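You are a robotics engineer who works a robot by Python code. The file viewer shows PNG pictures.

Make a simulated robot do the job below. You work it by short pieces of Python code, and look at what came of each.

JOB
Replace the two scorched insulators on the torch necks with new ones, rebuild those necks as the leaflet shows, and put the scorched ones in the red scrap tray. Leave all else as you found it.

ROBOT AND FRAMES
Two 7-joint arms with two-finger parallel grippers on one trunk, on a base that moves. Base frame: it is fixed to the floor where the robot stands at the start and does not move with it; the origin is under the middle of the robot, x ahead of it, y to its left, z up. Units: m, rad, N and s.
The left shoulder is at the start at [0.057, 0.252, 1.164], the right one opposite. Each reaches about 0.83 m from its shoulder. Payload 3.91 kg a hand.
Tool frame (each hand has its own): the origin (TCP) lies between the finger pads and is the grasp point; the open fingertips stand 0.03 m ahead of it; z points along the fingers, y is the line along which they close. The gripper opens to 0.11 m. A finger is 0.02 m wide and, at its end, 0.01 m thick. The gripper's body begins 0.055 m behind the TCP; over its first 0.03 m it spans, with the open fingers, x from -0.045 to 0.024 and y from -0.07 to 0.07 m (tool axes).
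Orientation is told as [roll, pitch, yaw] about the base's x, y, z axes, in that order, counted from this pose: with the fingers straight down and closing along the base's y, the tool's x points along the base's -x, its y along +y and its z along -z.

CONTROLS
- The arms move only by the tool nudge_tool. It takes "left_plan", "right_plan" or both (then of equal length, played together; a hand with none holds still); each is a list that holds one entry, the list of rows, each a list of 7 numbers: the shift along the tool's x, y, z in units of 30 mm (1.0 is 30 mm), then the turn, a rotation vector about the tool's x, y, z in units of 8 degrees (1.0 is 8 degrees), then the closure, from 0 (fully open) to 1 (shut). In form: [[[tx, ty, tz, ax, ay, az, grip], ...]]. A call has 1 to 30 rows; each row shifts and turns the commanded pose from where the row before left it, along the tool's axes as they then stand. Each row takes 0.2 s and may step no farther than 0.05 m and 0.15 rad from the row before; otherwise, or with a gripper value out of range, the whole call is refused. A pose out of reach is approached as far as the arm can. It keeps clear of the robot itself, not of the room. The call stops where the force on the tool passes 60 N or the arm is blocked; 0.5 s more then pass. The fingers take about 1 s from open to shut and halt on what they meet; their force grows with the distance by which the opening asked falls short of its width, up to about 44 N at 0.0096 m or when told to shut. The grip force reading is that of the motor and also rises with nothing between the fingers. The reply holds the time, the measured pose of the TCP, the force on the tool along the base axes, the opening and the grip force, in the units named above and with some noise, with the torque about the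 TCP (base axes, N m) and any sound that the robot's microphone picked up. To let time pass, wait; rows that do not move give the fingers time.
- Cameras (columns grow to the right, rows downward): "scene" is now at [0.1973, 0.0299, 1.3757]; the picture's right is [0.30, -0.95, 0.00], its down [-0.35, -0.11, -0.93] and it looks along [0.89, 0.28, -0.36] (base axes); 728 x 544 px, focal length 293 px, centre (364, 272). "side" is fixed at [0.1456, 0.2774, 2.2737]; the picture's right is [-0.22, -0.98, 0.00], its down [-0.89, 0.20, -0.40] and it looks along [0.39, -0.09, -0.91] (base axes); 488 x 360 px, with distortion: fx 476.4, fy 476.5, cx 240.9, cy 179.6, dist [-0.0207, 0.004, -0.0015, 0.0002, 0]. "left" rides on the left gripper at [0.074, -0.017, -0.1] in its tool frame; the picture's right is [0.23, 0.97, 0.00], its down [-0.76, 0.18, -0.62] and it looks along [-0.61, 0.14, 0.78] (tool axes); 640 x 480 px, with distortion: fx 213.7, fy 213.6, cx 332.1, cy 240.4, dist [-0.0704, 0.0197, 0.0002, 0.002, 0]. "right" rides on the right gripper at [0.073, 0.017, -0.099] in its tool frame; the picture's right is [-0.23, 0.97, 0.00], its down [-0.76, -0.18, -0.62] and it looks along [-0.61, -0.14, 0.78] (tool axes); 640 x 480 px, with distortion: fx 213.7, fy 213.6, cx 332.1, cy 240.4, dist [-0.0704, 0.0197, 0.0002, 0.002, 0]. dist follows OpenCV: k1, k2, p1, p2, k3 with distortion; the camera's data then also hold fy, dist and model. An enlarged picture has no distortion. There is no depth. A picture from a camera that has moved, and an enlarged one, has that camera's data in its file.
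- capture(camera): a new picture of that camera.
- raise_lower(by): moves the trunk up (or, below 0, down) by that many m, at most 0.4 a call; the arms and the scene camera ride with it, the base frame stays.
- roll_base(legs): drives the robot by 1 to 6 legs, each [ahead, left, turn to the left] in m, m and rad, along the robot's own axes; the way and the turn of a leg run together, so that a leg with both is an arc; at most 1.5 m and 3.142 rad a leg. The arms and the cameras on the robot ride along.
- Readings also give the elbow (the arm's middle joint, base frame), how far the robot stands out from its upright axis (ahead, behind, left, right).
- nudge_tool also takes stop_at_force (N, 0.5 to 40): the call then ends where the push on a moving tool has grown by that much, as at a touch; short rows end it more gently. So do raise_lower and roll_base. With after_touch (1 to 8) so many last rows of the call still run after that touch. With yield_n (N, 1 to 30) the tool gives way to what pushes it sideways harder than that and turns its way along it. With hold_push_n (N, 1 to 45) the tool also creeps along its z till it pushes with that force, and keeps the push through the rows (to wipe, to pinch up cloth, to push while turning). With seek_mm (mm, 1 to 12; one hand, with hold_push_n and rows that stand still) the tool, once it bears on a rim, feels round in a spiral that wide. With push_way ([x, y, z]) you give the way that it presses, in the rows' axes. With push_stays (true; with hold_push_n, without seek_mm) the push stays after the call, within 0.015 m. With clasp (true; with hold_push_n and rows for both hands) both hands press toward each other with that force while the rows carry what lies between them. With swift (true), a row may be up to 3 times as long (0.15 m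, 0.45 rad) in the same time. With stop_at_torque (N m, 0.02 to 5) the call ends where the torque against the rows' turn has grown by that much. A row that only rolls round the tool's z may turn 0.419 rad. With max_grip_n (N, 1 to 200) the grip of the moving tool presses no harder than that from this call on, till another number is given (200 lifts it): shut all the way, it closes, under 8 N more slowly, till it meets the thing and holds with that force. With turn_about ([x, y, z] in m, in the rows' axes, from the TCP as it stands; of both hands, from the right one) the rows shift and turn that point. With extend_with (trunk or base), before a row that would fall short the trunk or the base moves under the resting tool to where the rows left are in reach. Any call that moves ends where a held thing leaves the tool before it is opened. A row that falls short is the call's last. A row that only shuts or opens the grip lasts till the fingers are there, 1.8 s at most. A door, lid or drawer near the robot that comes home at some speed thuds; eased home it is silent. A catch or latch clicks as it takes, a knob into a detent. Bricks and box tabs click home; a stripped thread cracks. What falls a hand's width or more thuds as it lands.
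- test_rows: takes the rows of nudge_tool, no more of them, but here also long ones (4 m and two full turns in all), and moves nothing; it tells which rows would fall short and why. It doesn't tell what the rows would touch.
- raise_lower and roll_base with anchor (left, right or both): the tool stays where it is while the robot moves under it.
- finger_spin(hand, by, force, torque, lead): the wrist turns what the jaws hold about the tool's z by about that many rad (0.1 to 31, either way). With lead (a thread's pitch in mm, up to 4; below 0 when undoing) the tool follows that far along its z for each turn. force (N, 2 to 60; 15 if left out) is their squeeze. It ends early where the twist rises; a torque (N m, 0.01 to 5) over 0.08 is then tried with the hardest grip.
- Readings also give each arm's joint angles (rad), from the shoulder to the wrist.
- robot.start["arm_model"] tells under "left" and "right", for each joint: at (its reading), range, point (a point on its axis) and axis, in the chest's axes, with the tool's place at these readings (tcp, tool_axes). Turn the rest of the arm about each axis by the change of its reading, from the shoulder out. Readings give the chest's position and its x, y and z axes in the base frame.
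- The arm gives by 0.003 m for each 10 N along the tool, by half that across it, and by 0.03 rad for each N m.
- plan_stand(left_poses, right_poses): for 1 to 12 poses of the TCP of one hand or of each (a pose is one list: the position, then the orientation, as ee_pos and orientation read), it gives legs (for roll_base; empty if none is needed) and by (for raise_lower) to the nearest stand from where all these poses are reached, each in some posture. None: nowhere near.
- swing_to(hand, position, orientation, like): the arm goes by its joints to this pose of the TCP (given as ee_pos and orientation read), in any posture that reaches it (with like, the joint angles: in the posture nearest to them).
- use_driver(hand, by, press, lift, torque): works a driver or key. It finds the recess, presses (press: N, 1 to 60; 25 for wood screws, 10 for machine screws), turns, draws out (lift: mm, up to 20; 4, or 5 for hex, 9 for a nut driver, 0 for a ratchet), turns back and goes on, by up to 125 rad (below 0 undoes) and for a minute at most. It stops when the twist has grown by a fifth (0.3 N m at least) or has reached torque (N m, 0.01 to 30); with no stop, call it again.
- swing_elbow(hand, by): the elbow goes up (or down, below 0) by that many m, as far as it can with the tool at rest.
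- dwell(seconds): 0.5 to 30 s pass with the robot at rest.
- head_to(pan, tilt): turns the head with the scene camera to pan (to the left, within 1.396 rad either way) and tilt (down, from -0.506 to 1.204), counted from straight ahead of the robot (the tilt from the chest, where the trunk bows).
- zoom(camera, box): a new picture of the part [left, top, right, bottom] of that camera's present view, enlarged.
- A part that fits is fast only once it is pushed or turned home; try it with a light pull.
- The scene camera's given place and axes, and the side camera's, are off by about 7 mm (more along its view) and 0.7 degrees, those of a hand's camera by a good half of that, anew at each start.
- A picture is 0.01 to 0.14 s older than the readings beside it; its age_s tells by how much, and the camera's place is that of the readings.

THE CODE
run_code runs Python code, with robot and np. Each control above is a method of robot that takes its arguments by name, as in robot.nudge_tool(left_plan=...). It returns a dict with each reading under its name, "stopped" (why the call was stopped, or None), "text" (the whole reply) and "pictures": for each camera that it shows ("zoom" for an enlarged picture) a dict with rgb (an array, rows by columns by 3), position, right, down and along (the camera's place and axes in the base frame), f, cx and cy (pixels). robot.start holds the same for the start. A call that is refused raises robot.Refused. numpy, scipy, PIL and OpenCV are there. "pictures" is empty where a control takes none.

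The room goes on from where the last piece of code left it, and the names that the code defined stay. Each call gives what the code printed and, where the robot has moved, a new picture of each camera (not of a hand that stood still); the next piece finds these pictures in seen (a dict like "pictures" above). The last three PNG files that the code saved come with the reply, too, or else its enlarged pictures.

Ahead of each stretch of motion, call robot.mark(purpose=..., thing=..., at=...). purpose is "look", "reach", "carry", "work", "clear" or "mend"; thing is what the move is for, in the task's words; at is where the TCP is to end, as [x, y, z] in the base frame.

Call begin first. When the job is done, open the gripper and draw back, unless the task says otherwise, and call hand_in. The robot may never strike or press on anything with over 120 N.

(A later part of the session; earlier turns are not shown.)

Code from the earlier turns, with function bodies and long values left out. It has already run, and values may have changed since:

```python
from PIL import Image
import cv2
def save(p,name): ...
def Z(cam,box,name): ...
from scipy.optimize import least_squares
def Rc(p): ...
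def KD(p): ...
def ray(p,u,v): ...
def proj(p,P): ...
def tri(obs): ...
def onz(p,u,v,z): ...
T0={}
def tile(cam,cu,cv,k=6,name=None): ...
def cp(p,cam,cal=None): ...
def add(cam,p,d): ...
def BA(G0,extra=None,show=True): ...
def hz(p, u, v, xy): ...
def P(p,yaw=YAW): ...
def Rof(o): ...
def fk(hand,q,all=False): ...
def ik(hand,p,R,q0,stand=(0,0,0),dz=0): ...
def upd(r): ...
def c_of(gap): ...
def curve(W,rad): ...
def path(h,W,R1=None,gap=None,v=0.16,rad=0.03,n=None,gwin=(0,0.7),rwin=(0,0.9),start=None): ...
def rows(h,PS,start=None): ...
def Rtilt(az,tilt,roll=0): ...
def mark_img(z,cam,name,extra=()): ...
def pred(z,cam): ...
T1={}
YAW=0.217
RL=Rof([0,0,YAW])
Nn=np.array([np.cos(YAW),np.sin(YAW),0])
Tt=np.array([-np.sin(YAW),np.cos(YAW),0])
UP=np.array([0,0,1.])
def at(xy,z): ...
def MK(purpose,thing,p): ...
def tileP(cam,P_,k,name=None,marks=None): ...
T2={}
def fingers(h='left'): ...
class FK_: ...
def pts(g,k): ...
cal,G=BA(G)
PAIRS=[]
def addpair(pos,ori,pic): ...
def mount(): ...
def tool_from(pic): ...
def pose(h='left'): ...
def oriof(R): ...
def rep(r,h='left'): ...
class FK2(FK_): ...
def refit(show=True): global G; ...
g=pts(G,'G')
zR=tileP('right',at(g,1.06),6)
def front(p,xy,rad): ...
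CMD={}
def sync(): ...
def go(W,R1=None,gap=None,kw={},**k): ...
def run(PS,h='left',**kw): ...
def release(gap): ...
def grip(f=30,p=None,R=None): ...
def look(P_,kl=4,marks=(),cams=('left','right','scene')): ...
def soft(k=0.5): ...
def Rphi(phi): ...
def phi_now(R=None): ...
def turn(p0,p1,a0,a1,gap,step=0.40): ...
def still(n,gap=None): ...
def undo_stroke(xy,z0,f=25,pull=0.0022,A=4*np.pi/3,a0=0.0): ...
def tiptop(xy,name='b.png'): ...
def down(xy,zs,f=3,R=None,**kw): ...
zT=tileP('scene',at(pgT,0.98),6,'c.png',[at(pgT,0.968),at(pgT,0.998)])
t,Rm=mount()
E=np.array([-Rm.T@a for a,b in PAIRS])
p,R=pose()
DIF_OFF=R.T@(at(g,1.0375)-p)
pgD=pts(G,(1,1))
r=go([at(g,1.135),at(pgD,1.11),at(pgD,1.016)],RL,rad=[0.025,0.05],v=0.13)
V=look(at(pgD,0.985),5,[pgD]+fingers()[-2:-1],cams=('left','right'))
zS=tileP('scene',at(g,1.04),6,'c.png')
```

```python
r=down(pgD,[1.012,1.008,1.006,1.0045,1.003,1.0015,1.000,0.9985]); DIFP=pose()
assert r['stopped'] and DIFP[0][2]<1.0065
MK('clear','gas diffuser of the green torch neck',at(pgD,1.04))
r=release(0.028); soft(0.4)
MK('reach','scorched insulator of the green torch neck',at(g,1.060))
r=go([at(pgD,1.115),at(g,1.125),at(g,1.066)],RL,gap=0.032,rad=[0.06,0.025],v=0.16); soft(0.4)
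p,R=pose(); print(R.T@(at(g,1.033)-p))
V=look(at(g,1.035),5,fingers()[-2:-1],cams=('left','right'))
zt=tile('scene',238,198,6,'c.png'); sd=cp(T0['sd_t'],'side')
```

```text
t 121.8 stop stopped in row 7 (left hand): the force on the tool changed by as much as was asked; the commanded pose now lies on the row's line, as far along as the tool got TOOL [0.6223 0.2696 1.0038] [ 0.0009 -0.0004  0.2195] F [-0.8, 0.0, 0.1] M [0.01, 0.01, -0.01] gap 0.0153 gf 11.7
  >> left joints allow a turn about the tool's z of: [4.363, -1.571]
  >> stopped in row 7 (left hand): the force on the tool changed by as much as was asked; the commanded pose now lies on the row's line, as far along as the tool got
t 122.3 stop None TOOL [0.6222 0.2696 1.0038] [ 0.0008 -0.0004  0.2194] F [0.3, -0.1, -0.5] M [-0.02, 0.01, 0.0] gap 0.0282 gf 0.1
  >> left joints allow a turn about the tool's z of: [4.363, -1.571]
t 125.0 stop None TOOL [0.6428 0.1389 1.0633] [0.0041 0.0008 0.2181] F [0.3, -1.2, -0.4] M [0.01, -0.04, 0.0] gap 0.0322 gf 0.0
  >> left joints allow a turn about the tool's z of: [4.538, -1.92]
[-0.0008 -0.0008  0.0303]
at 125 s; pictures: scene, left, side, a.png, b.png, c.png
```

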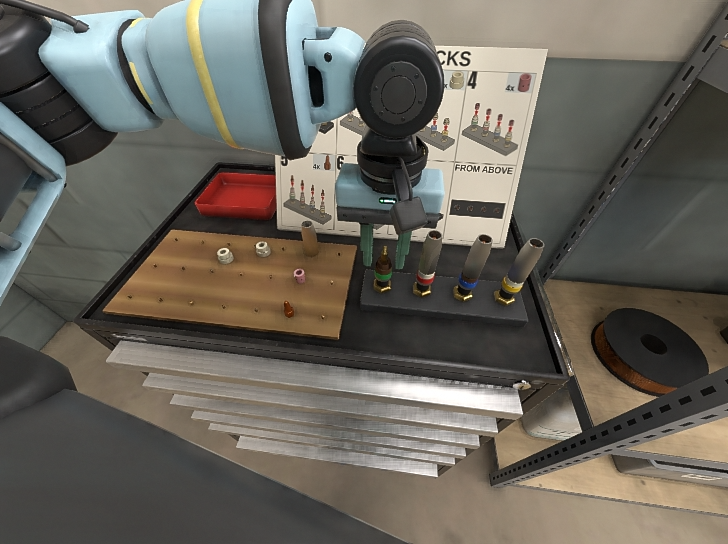

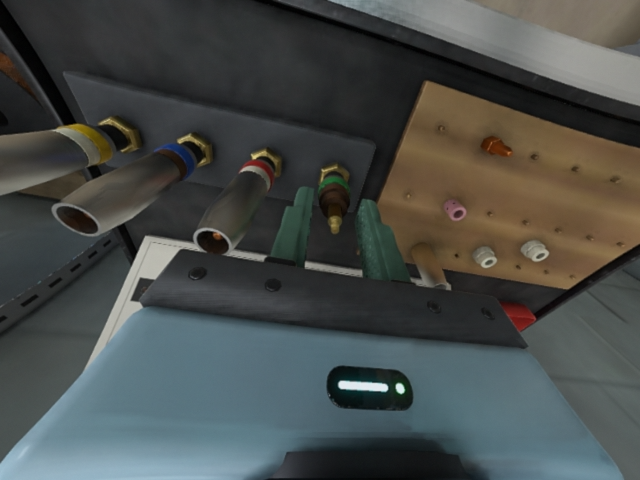

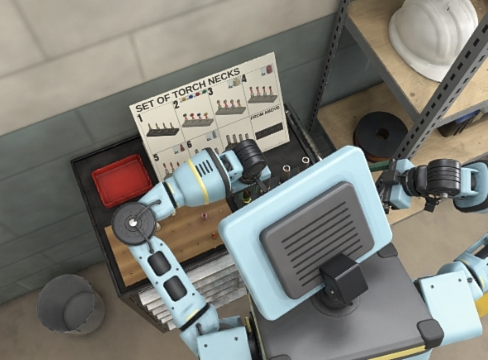

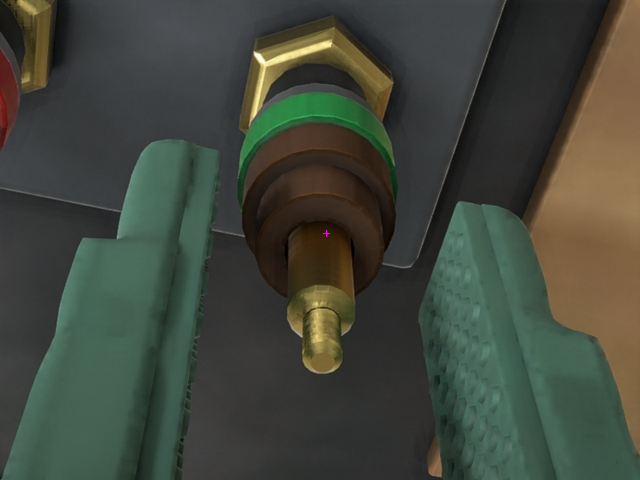

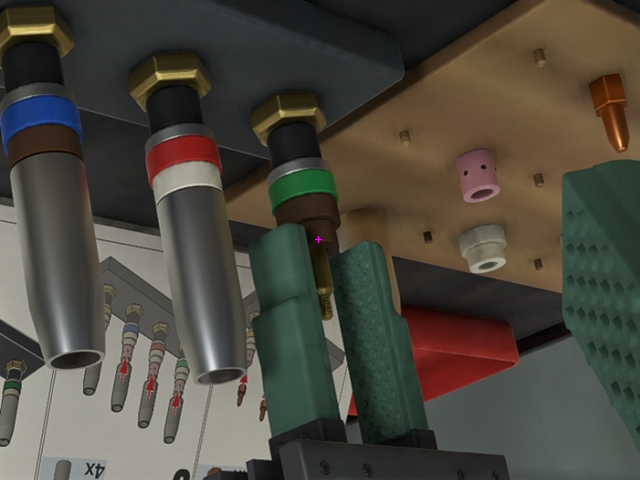

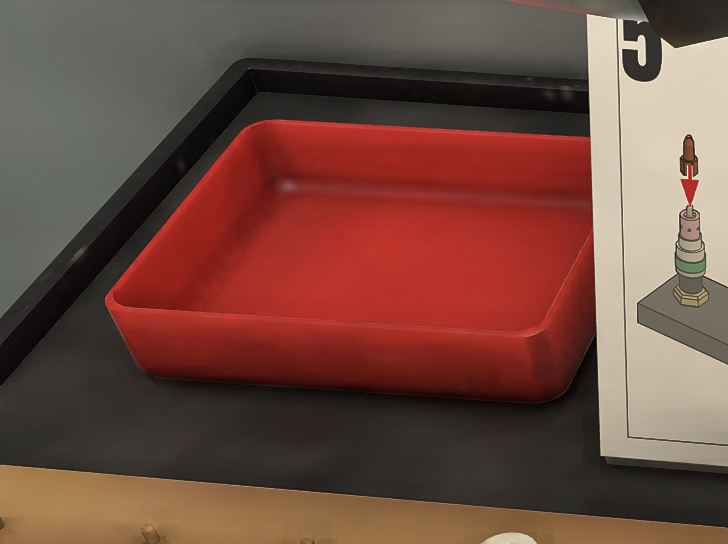

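```python
_rows=rows
def rows(h,PS,start=None): return [[round(x,5)+0.0 for x in r_] for r_ in _rows(h,PS,start)]
s_=cp(zt,'scene')
TR=[tri([(s_,*a),(sd,*b)]) for a,b in [((256,122),(68,134)),((108,300),(142,333)),((540,334),(420,213))]]
for P_,e in TR: print(P_,e,P_@Nn,P_@Tt)
print('tray base',hz(s_,340,391,onz(s_,330,323,TR[1][0][2])), 'leaflet BL',onz(s_,601,458,0.966)@Nn,onz(s_,601,458,0.966)@Tt)
soft(0.3)
r=run([(at(g,1.0603),RL,0.028)]); soft(0.4); p,R=pose(); print(R.T@(at(g,1.033)-p))
if 1.0585<p[2]<1.062 and np.abs((R.T@(at(g,1.033)-p))[:2]).max()<0.002:
    r=grip(f=20); p,R=pose(); INS_OFF=R.T@(at(g,1.020)-p); print(INS_OFF)
V=look(at(g,1.035),5,[],cams=('left','right')); Vold=V
```

```text
[0.8246 0.5691 0.9893] [0.0013, 0.0013] 0.9277811817421422 0.3781872958084508
[0.7124 0.543  0.9901] [0.0013, 0.0013] 0.8126227158277407 0.3768396436520275
[0.7469 0.4029 0.9877] [0.0009, 0.0009] 0.8161546838430216 0.23268538443004477
tray base (np.float64(0.9646507266670055), np.float64(0.005104960176276547)) leaflet BL 0.7846581714261197 0.20625256433193734
t 125.7 stop None TOOL [0.6442 0.1392 1.0597] [-0.0049 -0.0015  0.2194] F [-0.6, -1.0, 0.1] M [-0.03, -0.01, 0.0] gap 0.0292 gf 0.0
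  >> left joints allow a turn about the tool's z of: [4.538, -1.92]
[ 0.0008 -0.0006  0.0267]
t 127.1 stop None TOOL [0.6442 0.1392 1.0598] [-0.005  -0.0018  0.2194] F [0.0, 0.5, 0.1] M [-0.01, -0.04, -0.02] gap 0.0173 gf 21.7
  >> left joints allow a turn about the tool's z of: [4.538, -1.92]
[ 0.0007 -0.0005  0.0398]
at 127 s; pictures: scene, left, side, a.png, b.png
```

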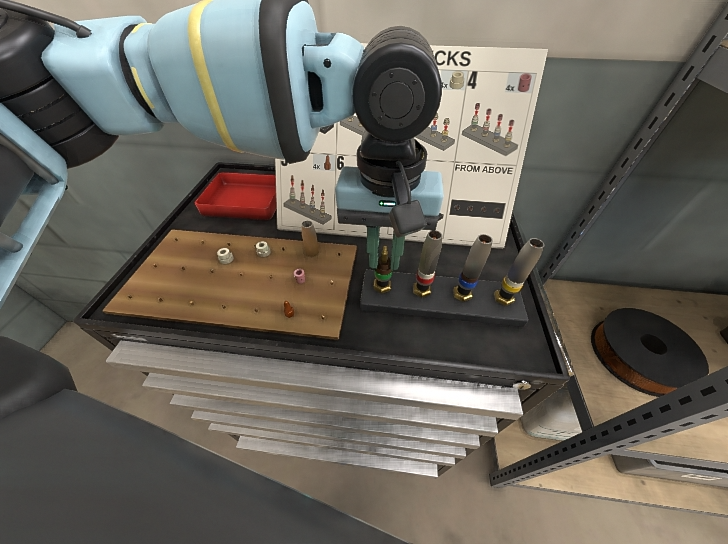

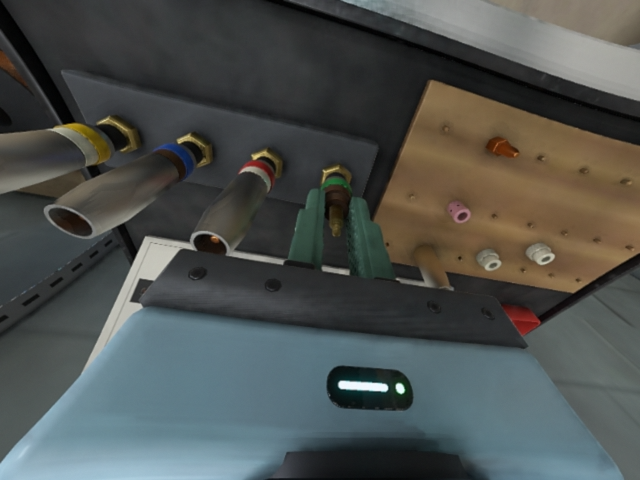

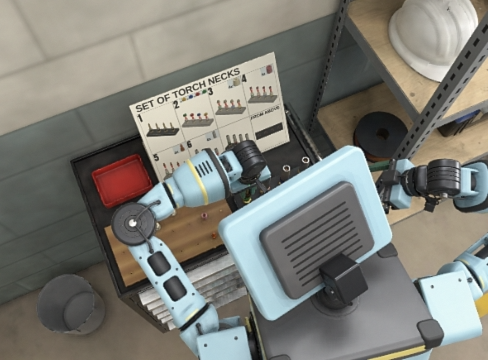

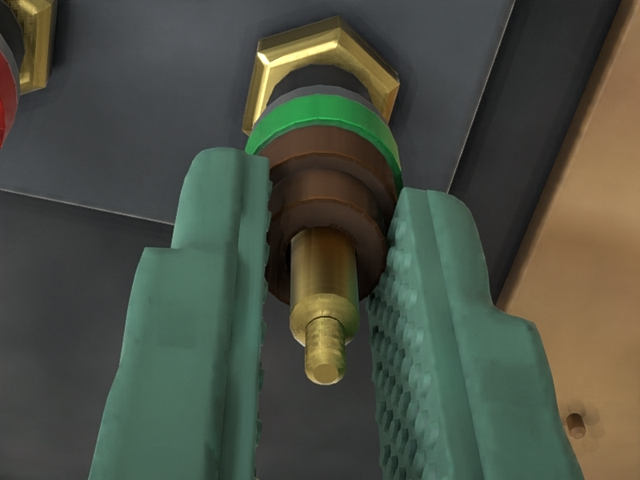

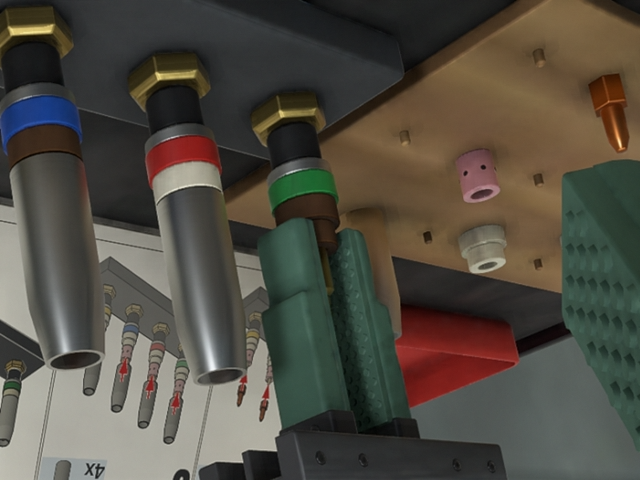

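```python
def nt(n,t,z): return Nn*n+Tt*t+UP*z
tr1=nt(0.885,0.315,1.004)
MK('carry','scorched insulator of the green torch neck',tr1)
c=CMD['p'].copy()
r=run([(at(g,c[2]+d),RL,0.0) for d in (0.004,0.012,0.022,0.034,0.05)],stop_at_force=12)
assert not r['stopped']
PS=path('left',[at(g,1.135),nt(0.70,0.315,1.12),at(tr1,1.09),at(tr1,1.016)],RL,rad=[0.015,0.12,0.05],v=0.2,start=(CMD['p'],CMD['R']))
t=robot.test_rows(left_plan=[rows('left',PS,(CMD['p'],CMD['R']))])['text']; print(len(PS),t)
assert 'every row' in t
r=run(PS); soft(0.4); print(r['left_elbow'],r['left_joint angles'])
V=look(at(tr1,0.98),3,[],cams=('left','scene'));zS=tileP('scene',at(g,1.04),6,'c.png')
```

```text
t 129.6 stop None TOOL [0.6433 0.1368 1.1106] [-0.0005 -0.0005  0.2147] F [-0.9, -0.1, 0.4] M [0.02, -0.02, -0.02] gap 0.0173 gf 21.2
  >> left joints allow a turn about the tool's z of: [4.538, -1.571]
19 every row is in reach
t 133.7 stop None TOOL [0.7996 0.4972 1.017 ] [0.0006 0.0003 0.2135] F [0.1, -0.1, 0.5] M [0.0, 0.0, 0.01] gap 0.0173 gf 21.6
  >> left joints allow a turn about the tool's z of: [3.316, -2.618]
[0.4892, 0.5105, 1.1916] [2.059, 0.801, -1.618, 0.946, 1.609, -1.616, 0.356]
at 134 s; pictures: scene, left, side, a.png, b.png, c.png
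```

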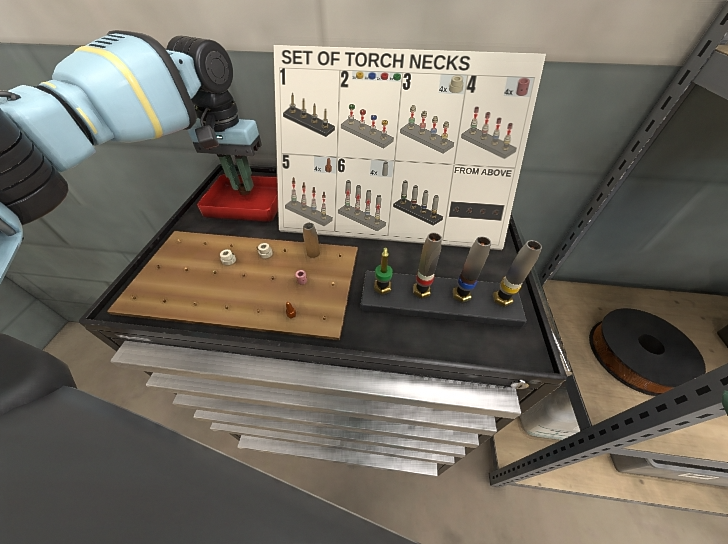

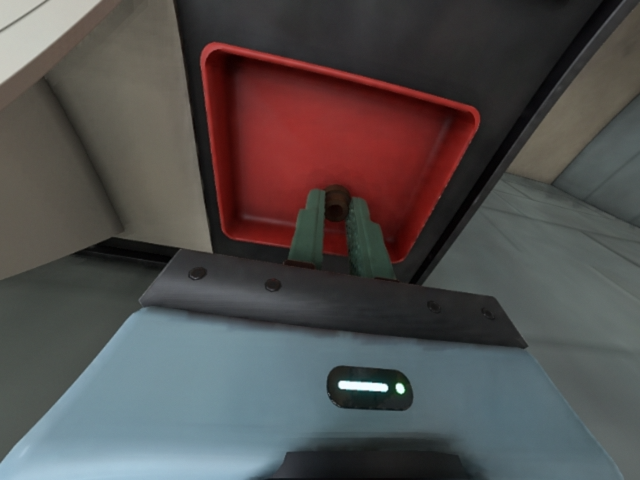

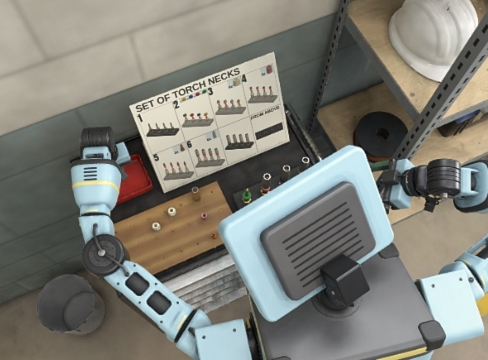

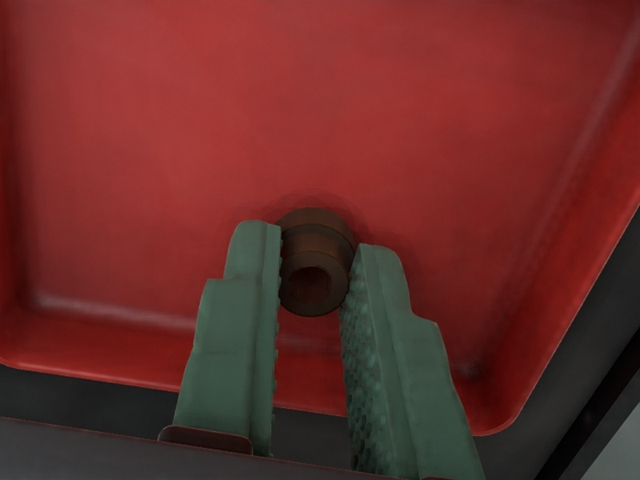

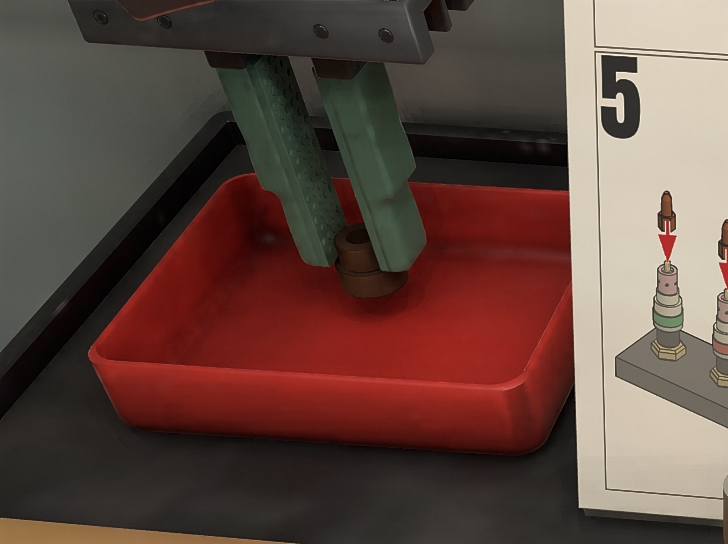

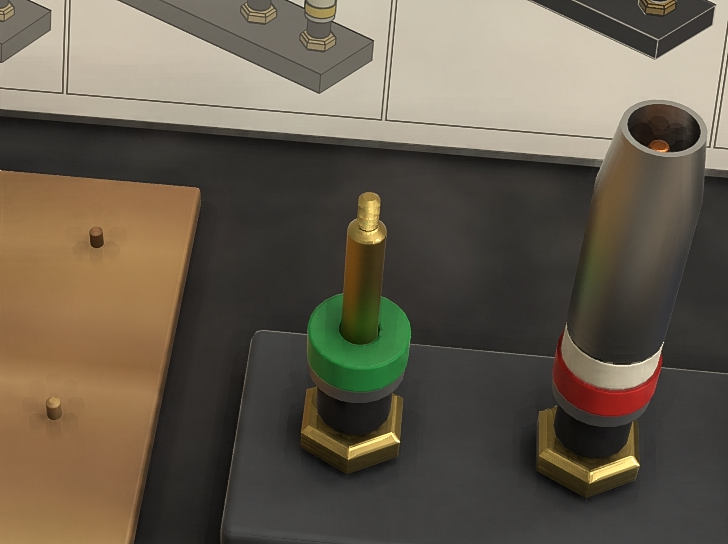

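```python
r=down(tr1,[1.012,1.008,1.005,1.003,1.001,0.999,0.997,0.995]); assert r['stopped']
MK('clear','scorched insulator in the red scrap tray',at(tr1,1.05))
r=release(0.032); soft(0.4)
ib=pts(G,'IB')
MK('reach','new insulator',at(ib,1.0075))
r=go([at(tr1,1.07),at(ib,1.07),at(ib,1.018)],RL,gap=0.032,rad=[0.035,0.04],v=0.18); soft(0.4)
p,R=pose(); print(R.T@(ib-p))
V=look(ib,5,[ib]+fingers()[-2:-1],cams=('left','scene')); print(pred(V['left'],'left'))
```

```text
t 135.3 stop stopped in row 6 (left hand): the force on the tool changed by as much as was asked; the commanded pose now lies on the row's line, as far along as the tool got TOOL [0.7976 0.4975 1.0044] [-0.0013 -0.0007  0.2125] F [-0.7, -0.5, 0.1] M [-0.01, -0.02, 0.04] gap 0.0173 gf 21.4
  >> left joints allow a turn about the tool's z of: [3.316, -2.618]
  >> stopped in row 6 (left hand): the force on the tool changed by as much as was asked; the commanded pose now lies on the row's line, as far along as the tool got
t 135.9 stop None TOOL [0.7959 0.4968 1.0041] [-0.001  -0.003   0.2145] F [-0.1, 0.2, 0.0] M [-0.01, -0.02, -0.01] gap 0.0321 gf 0.0
  >> left joints allow a turn about the tool's z of: [3.316, -2.618]
t 138.7 stop None TOOL [0.6224 0.409  1.0189] [-0.0024 -0.0008  0.214 ] F [0.1, -0.8, -0.2] M [0.01, -0.03, 0.03] gap 0.0321 gf 0.0
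  >> left joints allow a turn about the tool's z of: [3.84, -1.92]
[0.0006 0.0013 0.0335]
{(3, 2): (46.2, 334.5), (4, 1): (442.7, 20.2), (4, 2): (330.9, 385.8), (5, 2): (595.3, 433.5), 'IB': (320.2, 243.2)}
at 139 s; pictures: scene, left, side, a.png, b.png
```

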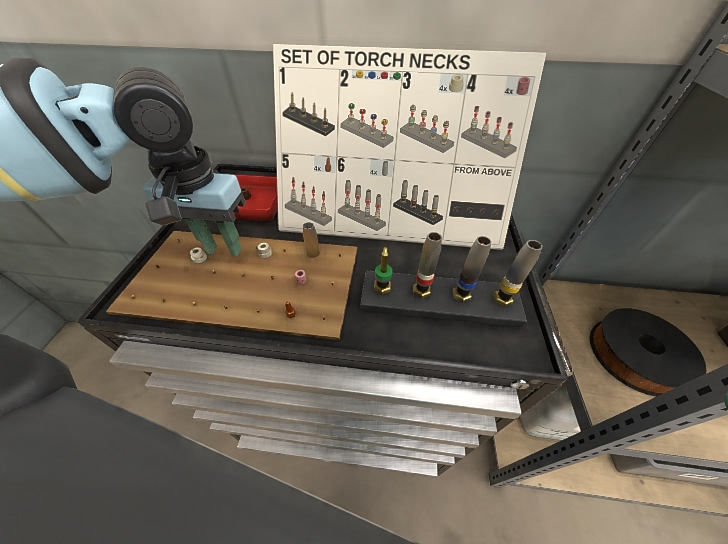

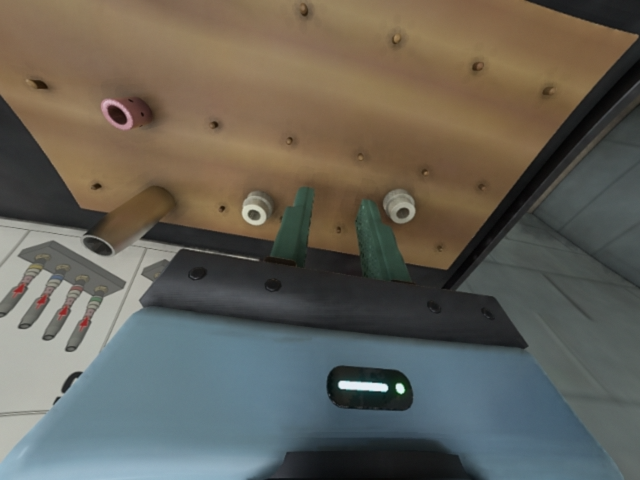

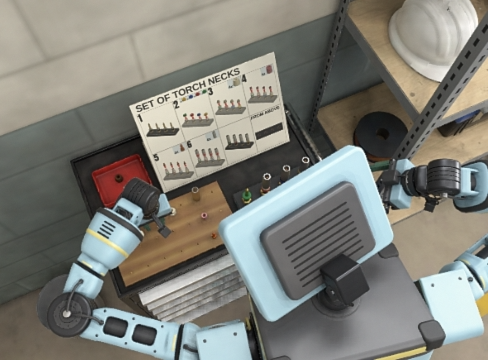

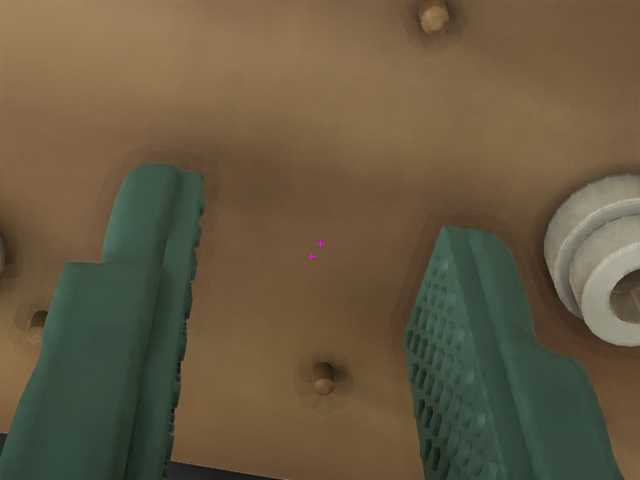

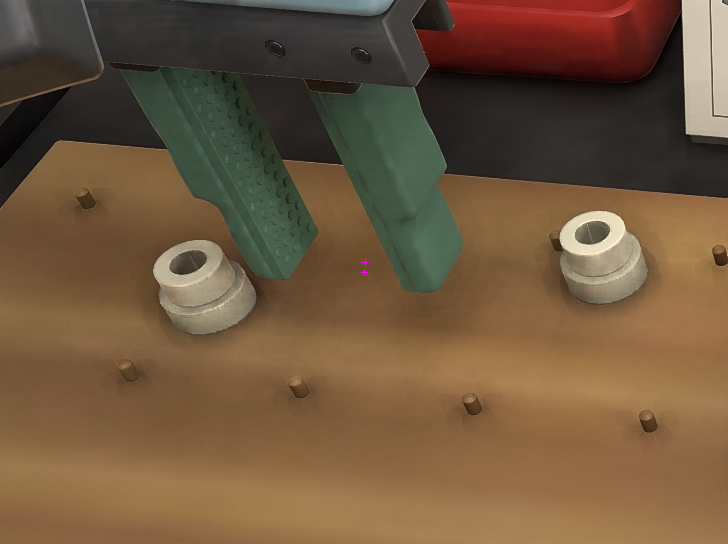

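```python
P1,e=tri([(cp(V['scene'],'scene'),188.5,262.5),(cp(seen['left'],'left'),403,213)]); print(P1,e,P1-ib)
zl_=tileP('left',P1,6,'a.png',[P1]); zl2=tileP('left',pts(G,'IA'),6,'b.png',[pts(G,'IA')]); zs_=tile('side',122,182,5,'c.png')
print(onz(cp(V['scene'],'scene'),593.5,232,0.9854),pts(G,'IA'))
```

```text
[0.6079 0.458  0.9864] [0.0005, 0.0005] [-0.0137  0.0479  0.001 ]
[0.6575 0.3582 0.9854] [0.6576 0.3583 0.9854]
at 139 s; pictures: a.png, b.png, c.png
```

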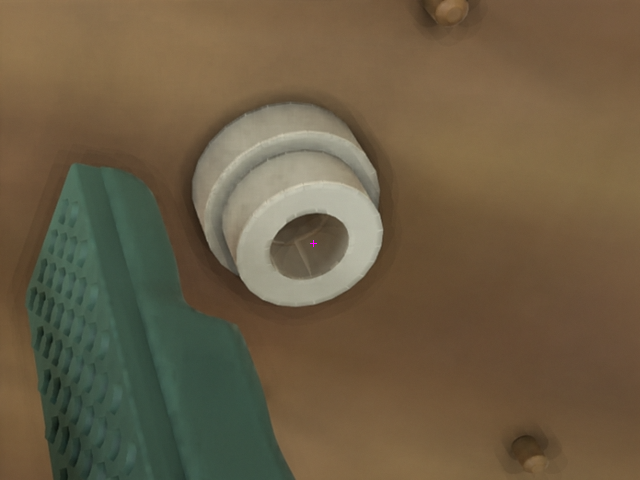

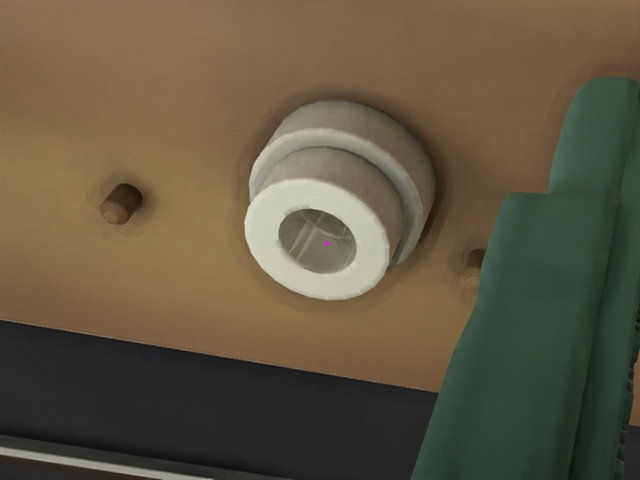

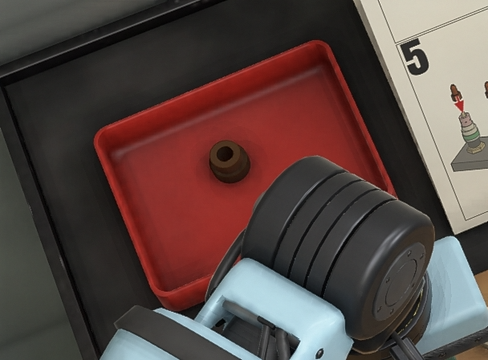

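```python
ib=onz(cp(zl_,'left'),309.5,245,0.9854); print(ib)
MK('reach','new insulator',at(ib,1.0075))
c=CMD['p'].copy()
r=go([at(c,1.032),at(ib,1.032),at(ib,1.008)],RL,gap=0.032,rad=[0.012,0.012],v=0.1); soft(0.4)
p,R=pose(); print(R.T@(ib-p))
V=look(ib,6,[ib]+fingers()[-2:-1],cams=('left','scene'))
```

```text
[0.6087 0.4583 0.9854]
t 140.4 stop None TOOL [0.6079 0.4582 1.0096] [-0.    -0.     0.213] F [-0.7, 0.3, -1.2] M [0.03, 0.0, -0.02] gap 0.0321 gf 0.0
  >> left joints allow a turn about the tool's z of: [3.84, -2.094]
[-0.0008 -0.0001  0.0242]
at 140 s; pictures: scene, left, side, a.png, b.png
```

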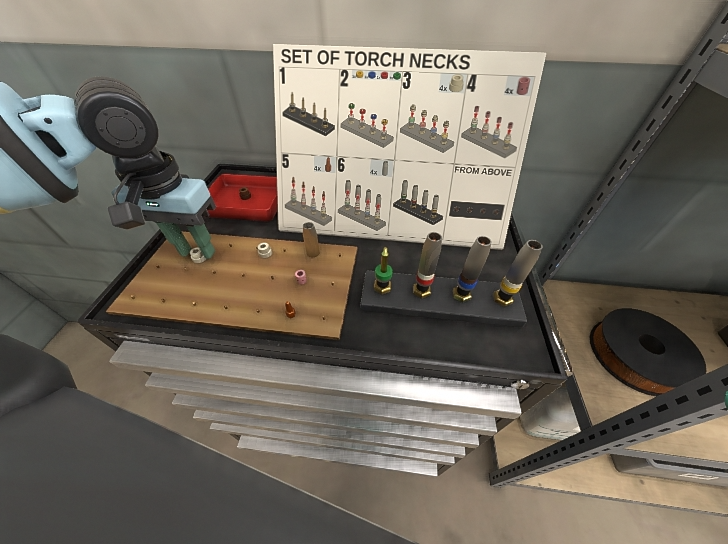

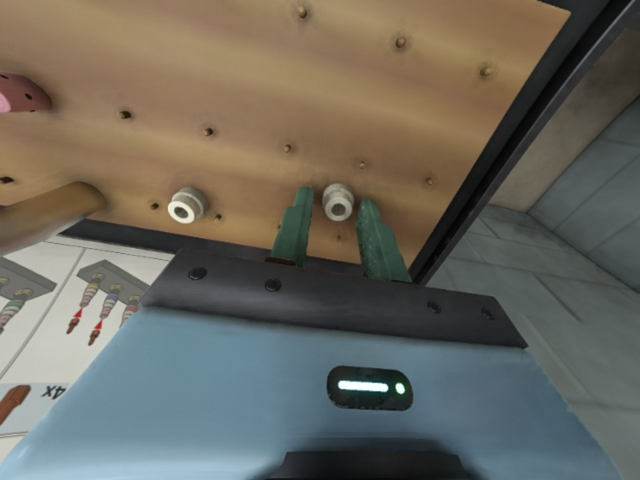

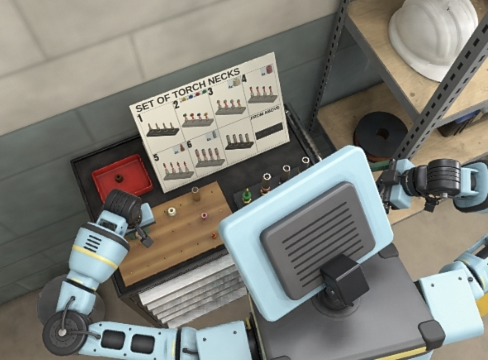

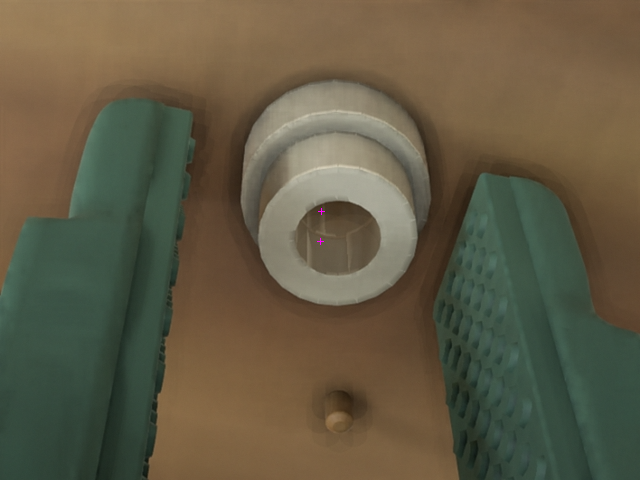

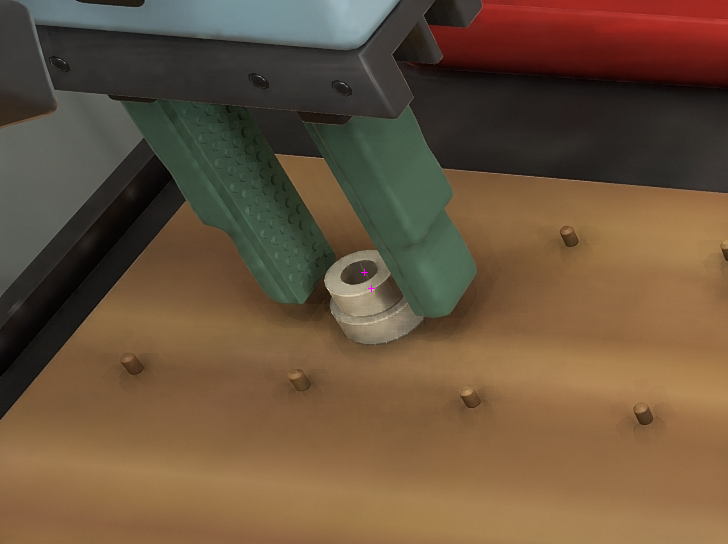

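```python
ib=onz(cp(V['left'],'left'),338,237.5,0.9854); print(ib)
r=run([(at(ib,1.0074),RL,0.028)]); soft(0.4); p,R=pose(); print(R.T@(ib-p))
if 1.0055<p[2]<1.0092:
    r=grip(f=20); p,R=pose(); NEWP=(p,R)
zh=tile('left',337,205,6,'a.png'); V=look(ib,6,[],cams=('left','scene'))
```

```text
[0.6073 0.4599 0.9854]
t 141.1 stop None TOOL [0.6068 0.4589 1.0072] [-0.0008 -0.0009  0.2218] F [0.5, -0.5, 0.9] M [-0.01, -0.03, 0.0] gap 0.0285 gf 0.1
  >> left joints allow a turn about the tool's z of: [3.84, -2.094]
[-0.0007  0.0009  0.0218]
t 142.2 stop None TOOL [0.6068 0.4589 1.0074] [-0.0007 -0.001   0.2219] F [1.4, -0.5, -0.3] M [0.01, 0.01, -0.03] gap 0.0173 gf 17.3
  >> left joints allow a turn about the tool's z of: [3.84, -2.094]
at 142 s; pictures: scene, left, side, a.png, b.png
```

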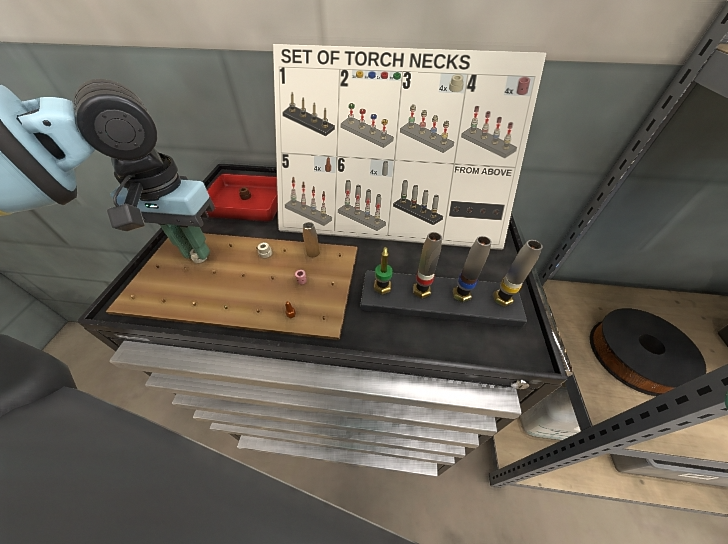

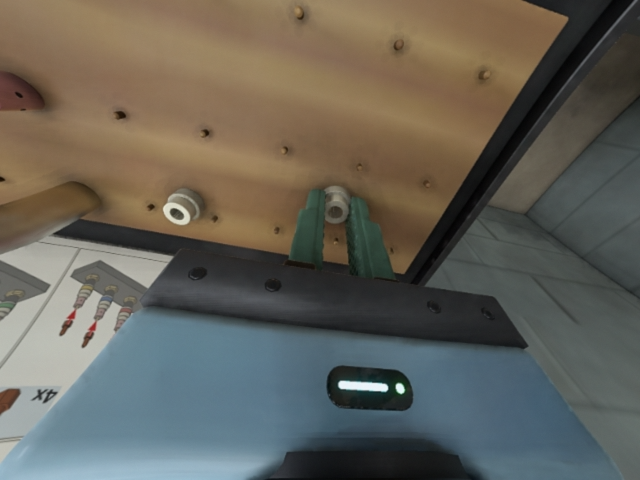

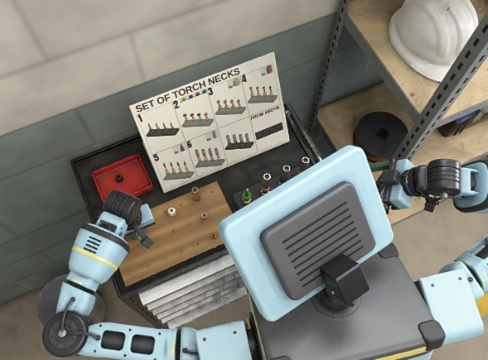

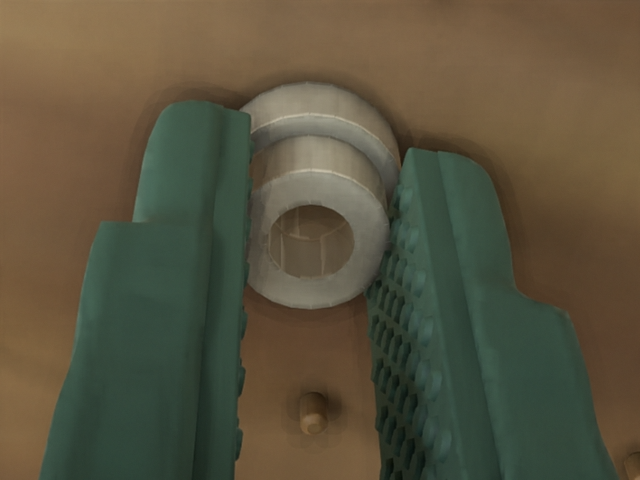

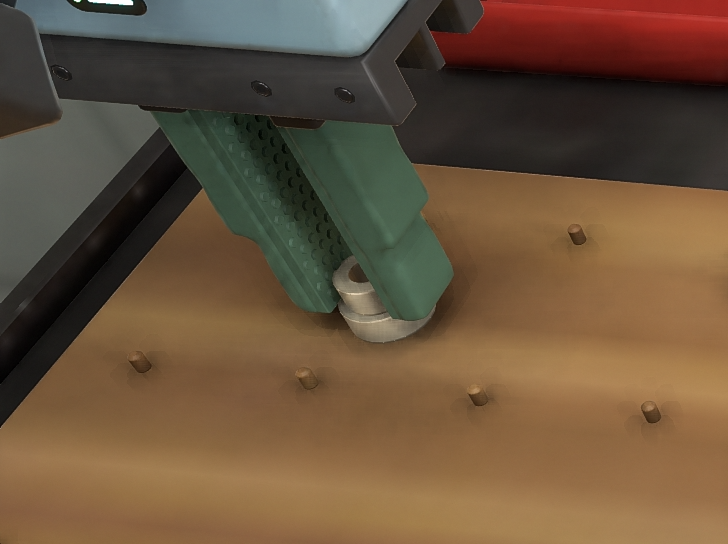

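```python
p,R=pose(); off=R.T@(onz(cp(V['left'],'left'),312.5,241,0.9854)-p); print(off); off[1]=0; off[2]=p[2]-0.9678
def aim(xy,off): return at(xy,0)-at(RL@np.array([off[0],off[1],0]),0)
a=aim(g,off)
MK('carry','new insulator for the green torch neck',at(a,1.020+off[2]))
c=CMD['p'].copy()
r=go([at(c,1.11),at(a,1.135),at(a,1.111)],RL,rad=[0.08,0.02],v=0.18); soft(0.4)
p,R=pose(); print(R.T@(at(g,1.064)-p)-off)
V=look(at(g,1.066),6,[at(g,1.064),p+R@off])
```

```text
[-0.0007  0.      0.022 ]
t 145.8 stop None TOOL [0.6451 0.1381 1.1121] [-0.0015 -0.0023  0.2207] F [0.0, 0.3, 0.6] M [0.02, -0.02, 0.05] gap 0.0173 gf 17.0
  >> left joints allow a turn about the tool's z of: [4.538, -1.571]
[0.0022 0.0007 0.0086]
at 146 s; pictures: scene, left, side, a.png, b.png, c.png
```

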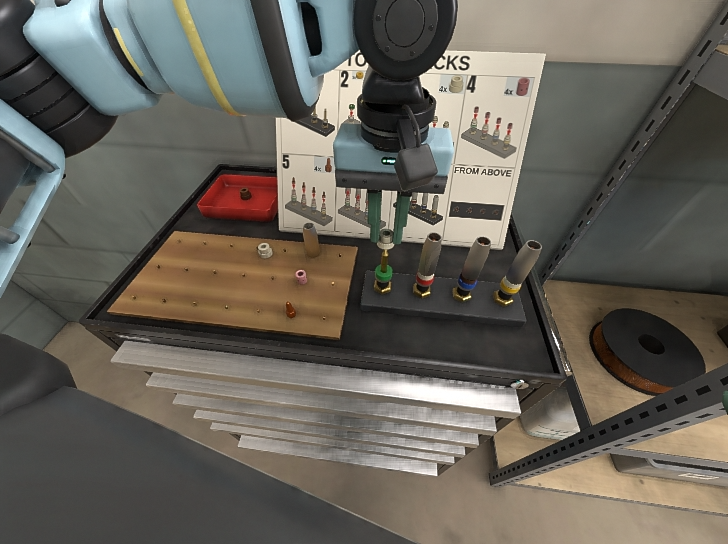

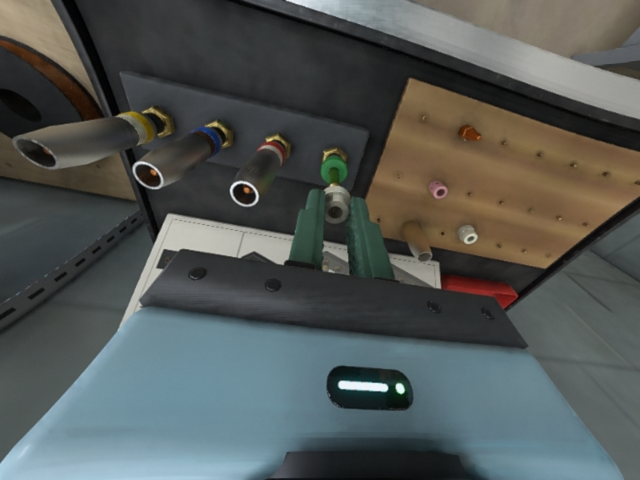

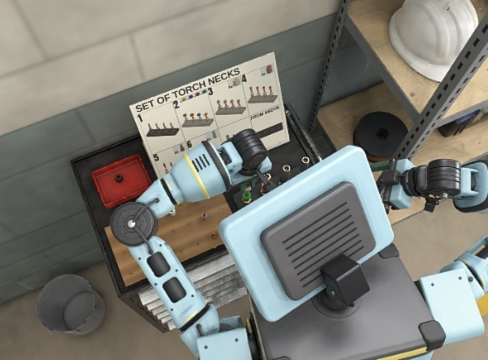

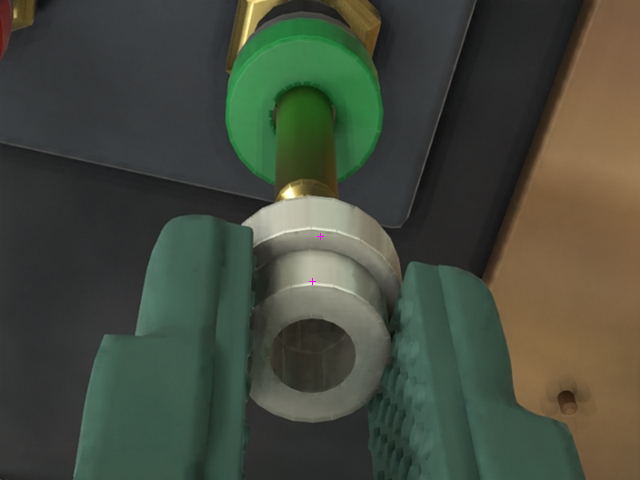

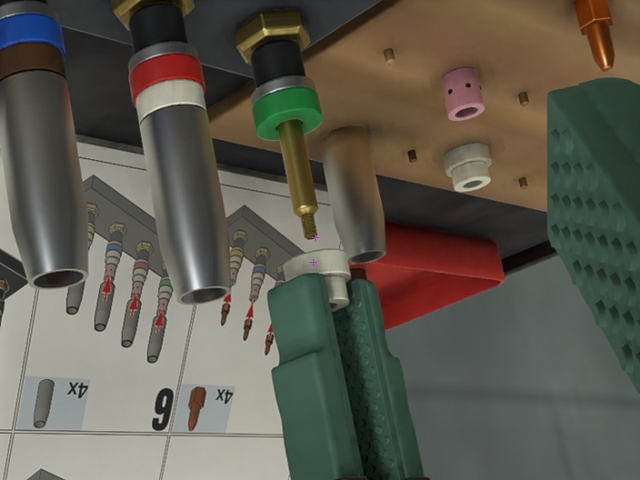

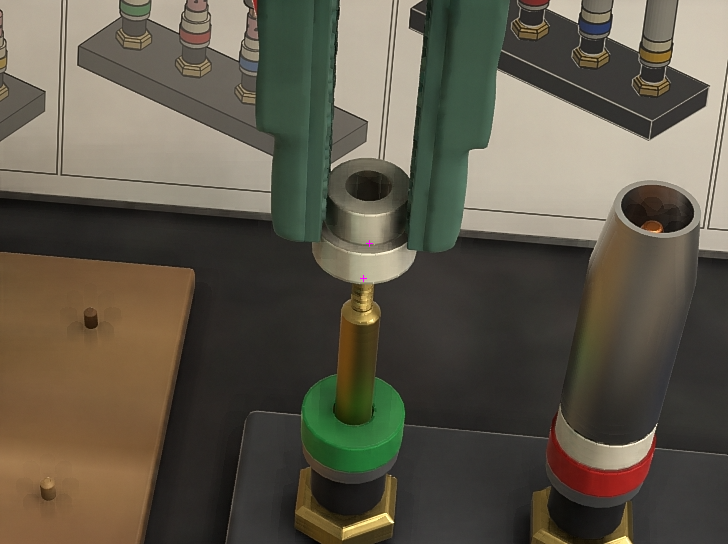

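```python
def mosaic(cam,Ps,name,k=6,half=80):
    out=[];zs=[]
    for P_ in Ps:
        z=tileP(cam,P_,k); u,v=proj(cp(z,cam),P_)[0]; im=np.asarray(z['rgb']).astype(np.uint8)
        u0,v0=int(round(u))-half,int(round(v))-half
        pad=cv2.copyMakeBorder(im,300,300,300,300,cv2.BORDER_CONSTANT)
        c=np.ascontiguousarray(pad[v0+300:v0+300+2*half,u0+300:u0+300+2*half]); c=cv2.resize(c,None,fx=2,fy=2,interpolation=cv2.INTER_CUBIC)
        cv2.drawMarker(c,(int((u-u0)*2),int((v-v0)*2)),(255,0,255),cv2.MARKER_CROSS,9,1)
        out.append(c); zs.append((z,u0,v0))
    while len(out)%3: out.append(np.zeros_like(out[0]))
    Image.fromarray(np.vstack([np.hstack(out[i:i+3]) for i in range(0,len(out),3)])).save(name); return zs
def edgefit(z,cam,c0,rad,sign=0,arc=(0,360),w=0.0012,n=72,dbg=None,chan=None):
    # fit a level circle (centre xy free, radius free) to the strongest radial edge
    q=cp(z,cam); im=np.asarray(z['rgb']).astype(np.float32); im=cv2.GaussianBlur(im,(0,0),1.0)
    c=np.array(c0,float); r_=rad
    for it,ww in enumerate((w*1.6,w,w*0.5)):
        pts_=[]
        for th in np.radians(np.linspace(arc[0],arc[1],n,endpoint=False)):
            d=np.array([np.cos(th+YAW),np.sin(th+YAW),0]); rs=r_+np.linspace(-ww,ww,41)
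            uv=proj(q,c+rs[:,None]*d)-0.5
            pr=cv2.remap(im,uv[:,0].astype(np.float32)[None],uv[:,1].astype(np.float32)[None],cv2.INTER_LINEAR)[0]
            gr=np.gradient(pr,axis=0); sc=np.linalg.norm(gr,axis=1) if sign==0 else sign*gr.mean(1)
            j=int(np.argmax(sc)); pts_.append((c+rs[j]*d)[:2])
        pts_=np.array(pts_)
        s=least_squares(lambda x:np.r_[(np.linalg.norm(pts_-x[:2],axis=1)-x[2])/0.0001,(x[2]-rad)/0.0002],[c[0],c[1],r_],loss='cauchy',x_scale=1e-3)
        c[:2]=s.x[:2]; r_=s.x[2]
    if dbg: mark_img(z,cam,dbg,[c+r_*np.array([np.cos(t),np.sin(t),0]) for t in np.linspace(0,6.28,16,endpoint=False)]+[c])
    return c,r_,float(np.median(np.abs(s.fun[:-1])))*0.1
for k in 'RBY':
    for cam in ('left','scene'):
        z=tileP(cam,pts(G,k),6); c,r_,e=edgefit(z,cam,pts(G,k),0.0087,sign=-1); d=c-pts(G,k); print(k,cam,round(d@Nn*1000,2),round(d@Tt*1000,2),round(r_*1000,2),round(e,3))
for cam in ('left','scene'):
    c,r_,e=edgefit(V[cam],cam,at(g,1.020),0.0125,arc=(100,260),dbg={'left':'a.png','scene':'b.png'}[cam]); d=c-g; print('ring',cam,round(d@Nn*1000,2),round(d@Tt*1000,2),round(r_*1000,2),round(e,3))
    top=p+R@(off-[0,0,0.0176]); c,r_,e=edgefit(V[cam],cam,top,0.0048); d=c-g; print('bore',cam,round(d@Nn*1000,2),round(d@Tt*1000,2),round(r_*1000,2),round(e,3),'model',(top-g)@Nn,(top-g)@Tt)
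zs=mosaic('left',[pts(G,k) for k in [(0,0),(0,1),(0,2),(2,0),(2,1),(2,2)]],'c.png',half=50)
```

```text
R left 1.2 -1.58 9.03 0.028
R scene 0.56 0.04 9.42 0.098
B left 0.99 -1.88 9.04 0.029
B scene 0.6 -0.02 9.43 0.077
Y left 0.76 -2.23 9.02 0.03
Y scene 0.12 0.16 8.96 0.045
ring left 1.59 -1.5 12.61 0.284
bore left 2.47 -0.76 4.98 0.031 model 0.002136195400169335 -0.0006456739223423962
ring scene -0.04 -0.49 12.69 0.151
bore scene 1.15 0.49 4.91 0.043 model 0.002136195400169335 -0.0006456739223423962
at 146 s; pictures: a.png, b.png, c.png
```

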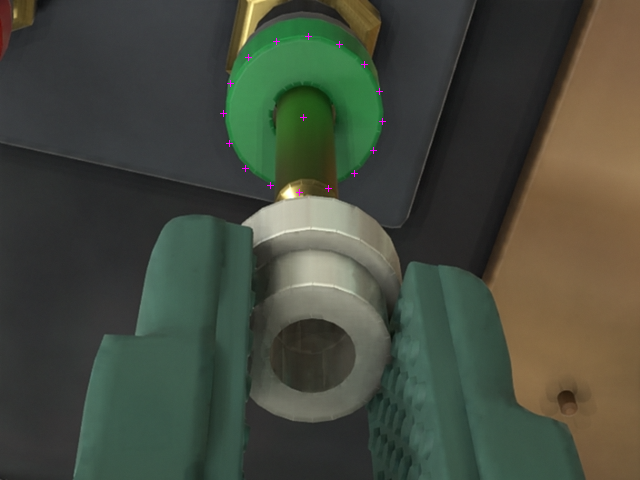

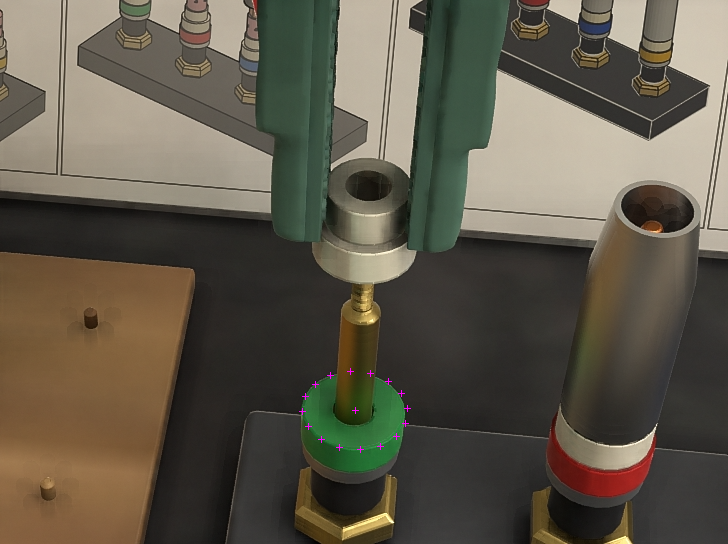

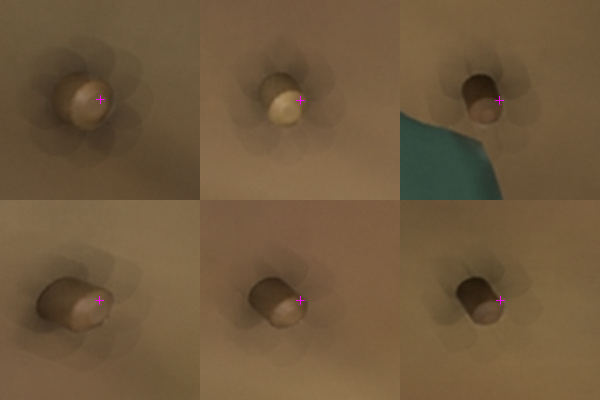

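```python
def trueoff(target,dn,dt,k=0.7):
    # the held part is dn, dt (mm) off its aim: tell the command tracker
    CMD['p']=at(np.array(target)+k*(Nn*dn+Tt*dt)/1000,CMD['p'][2])
trueoff(a,1.0,0.6)
zf=1.020+off[2]
r=down(a,[1.108,1.104,1.099,1.094,1.089,1.08,1.07,1.064,zf+0.0015,zf,zf-0.0015,zf-0.003],f=6)
V=look(at(g,1.035),5,[])
```

```text
t 148.3 stop stopped in row 8 (left hand): the force on the tool changed by as much as was asked; the commanded pose now lies on the row's line, as far along as the tool got TOOL [0.643  0.1396 1.0728] [-0.0006  0.0033  0.2152] F [2.1, 0.1, 0.5] M [0.02, -0.06, 0.01] gap 0.0169 gf 16.8
  >> left joints allow a turn about the tool's z of: [4.538, -1.92]
  >> stopped in row 8 (left hand): the force on the tool changed by as much as was asked; the commanded pose now lies on the row's line, as far along as the tool got
at 148 s; pictures: scene, left, side, a.png, b.png, c.png
```

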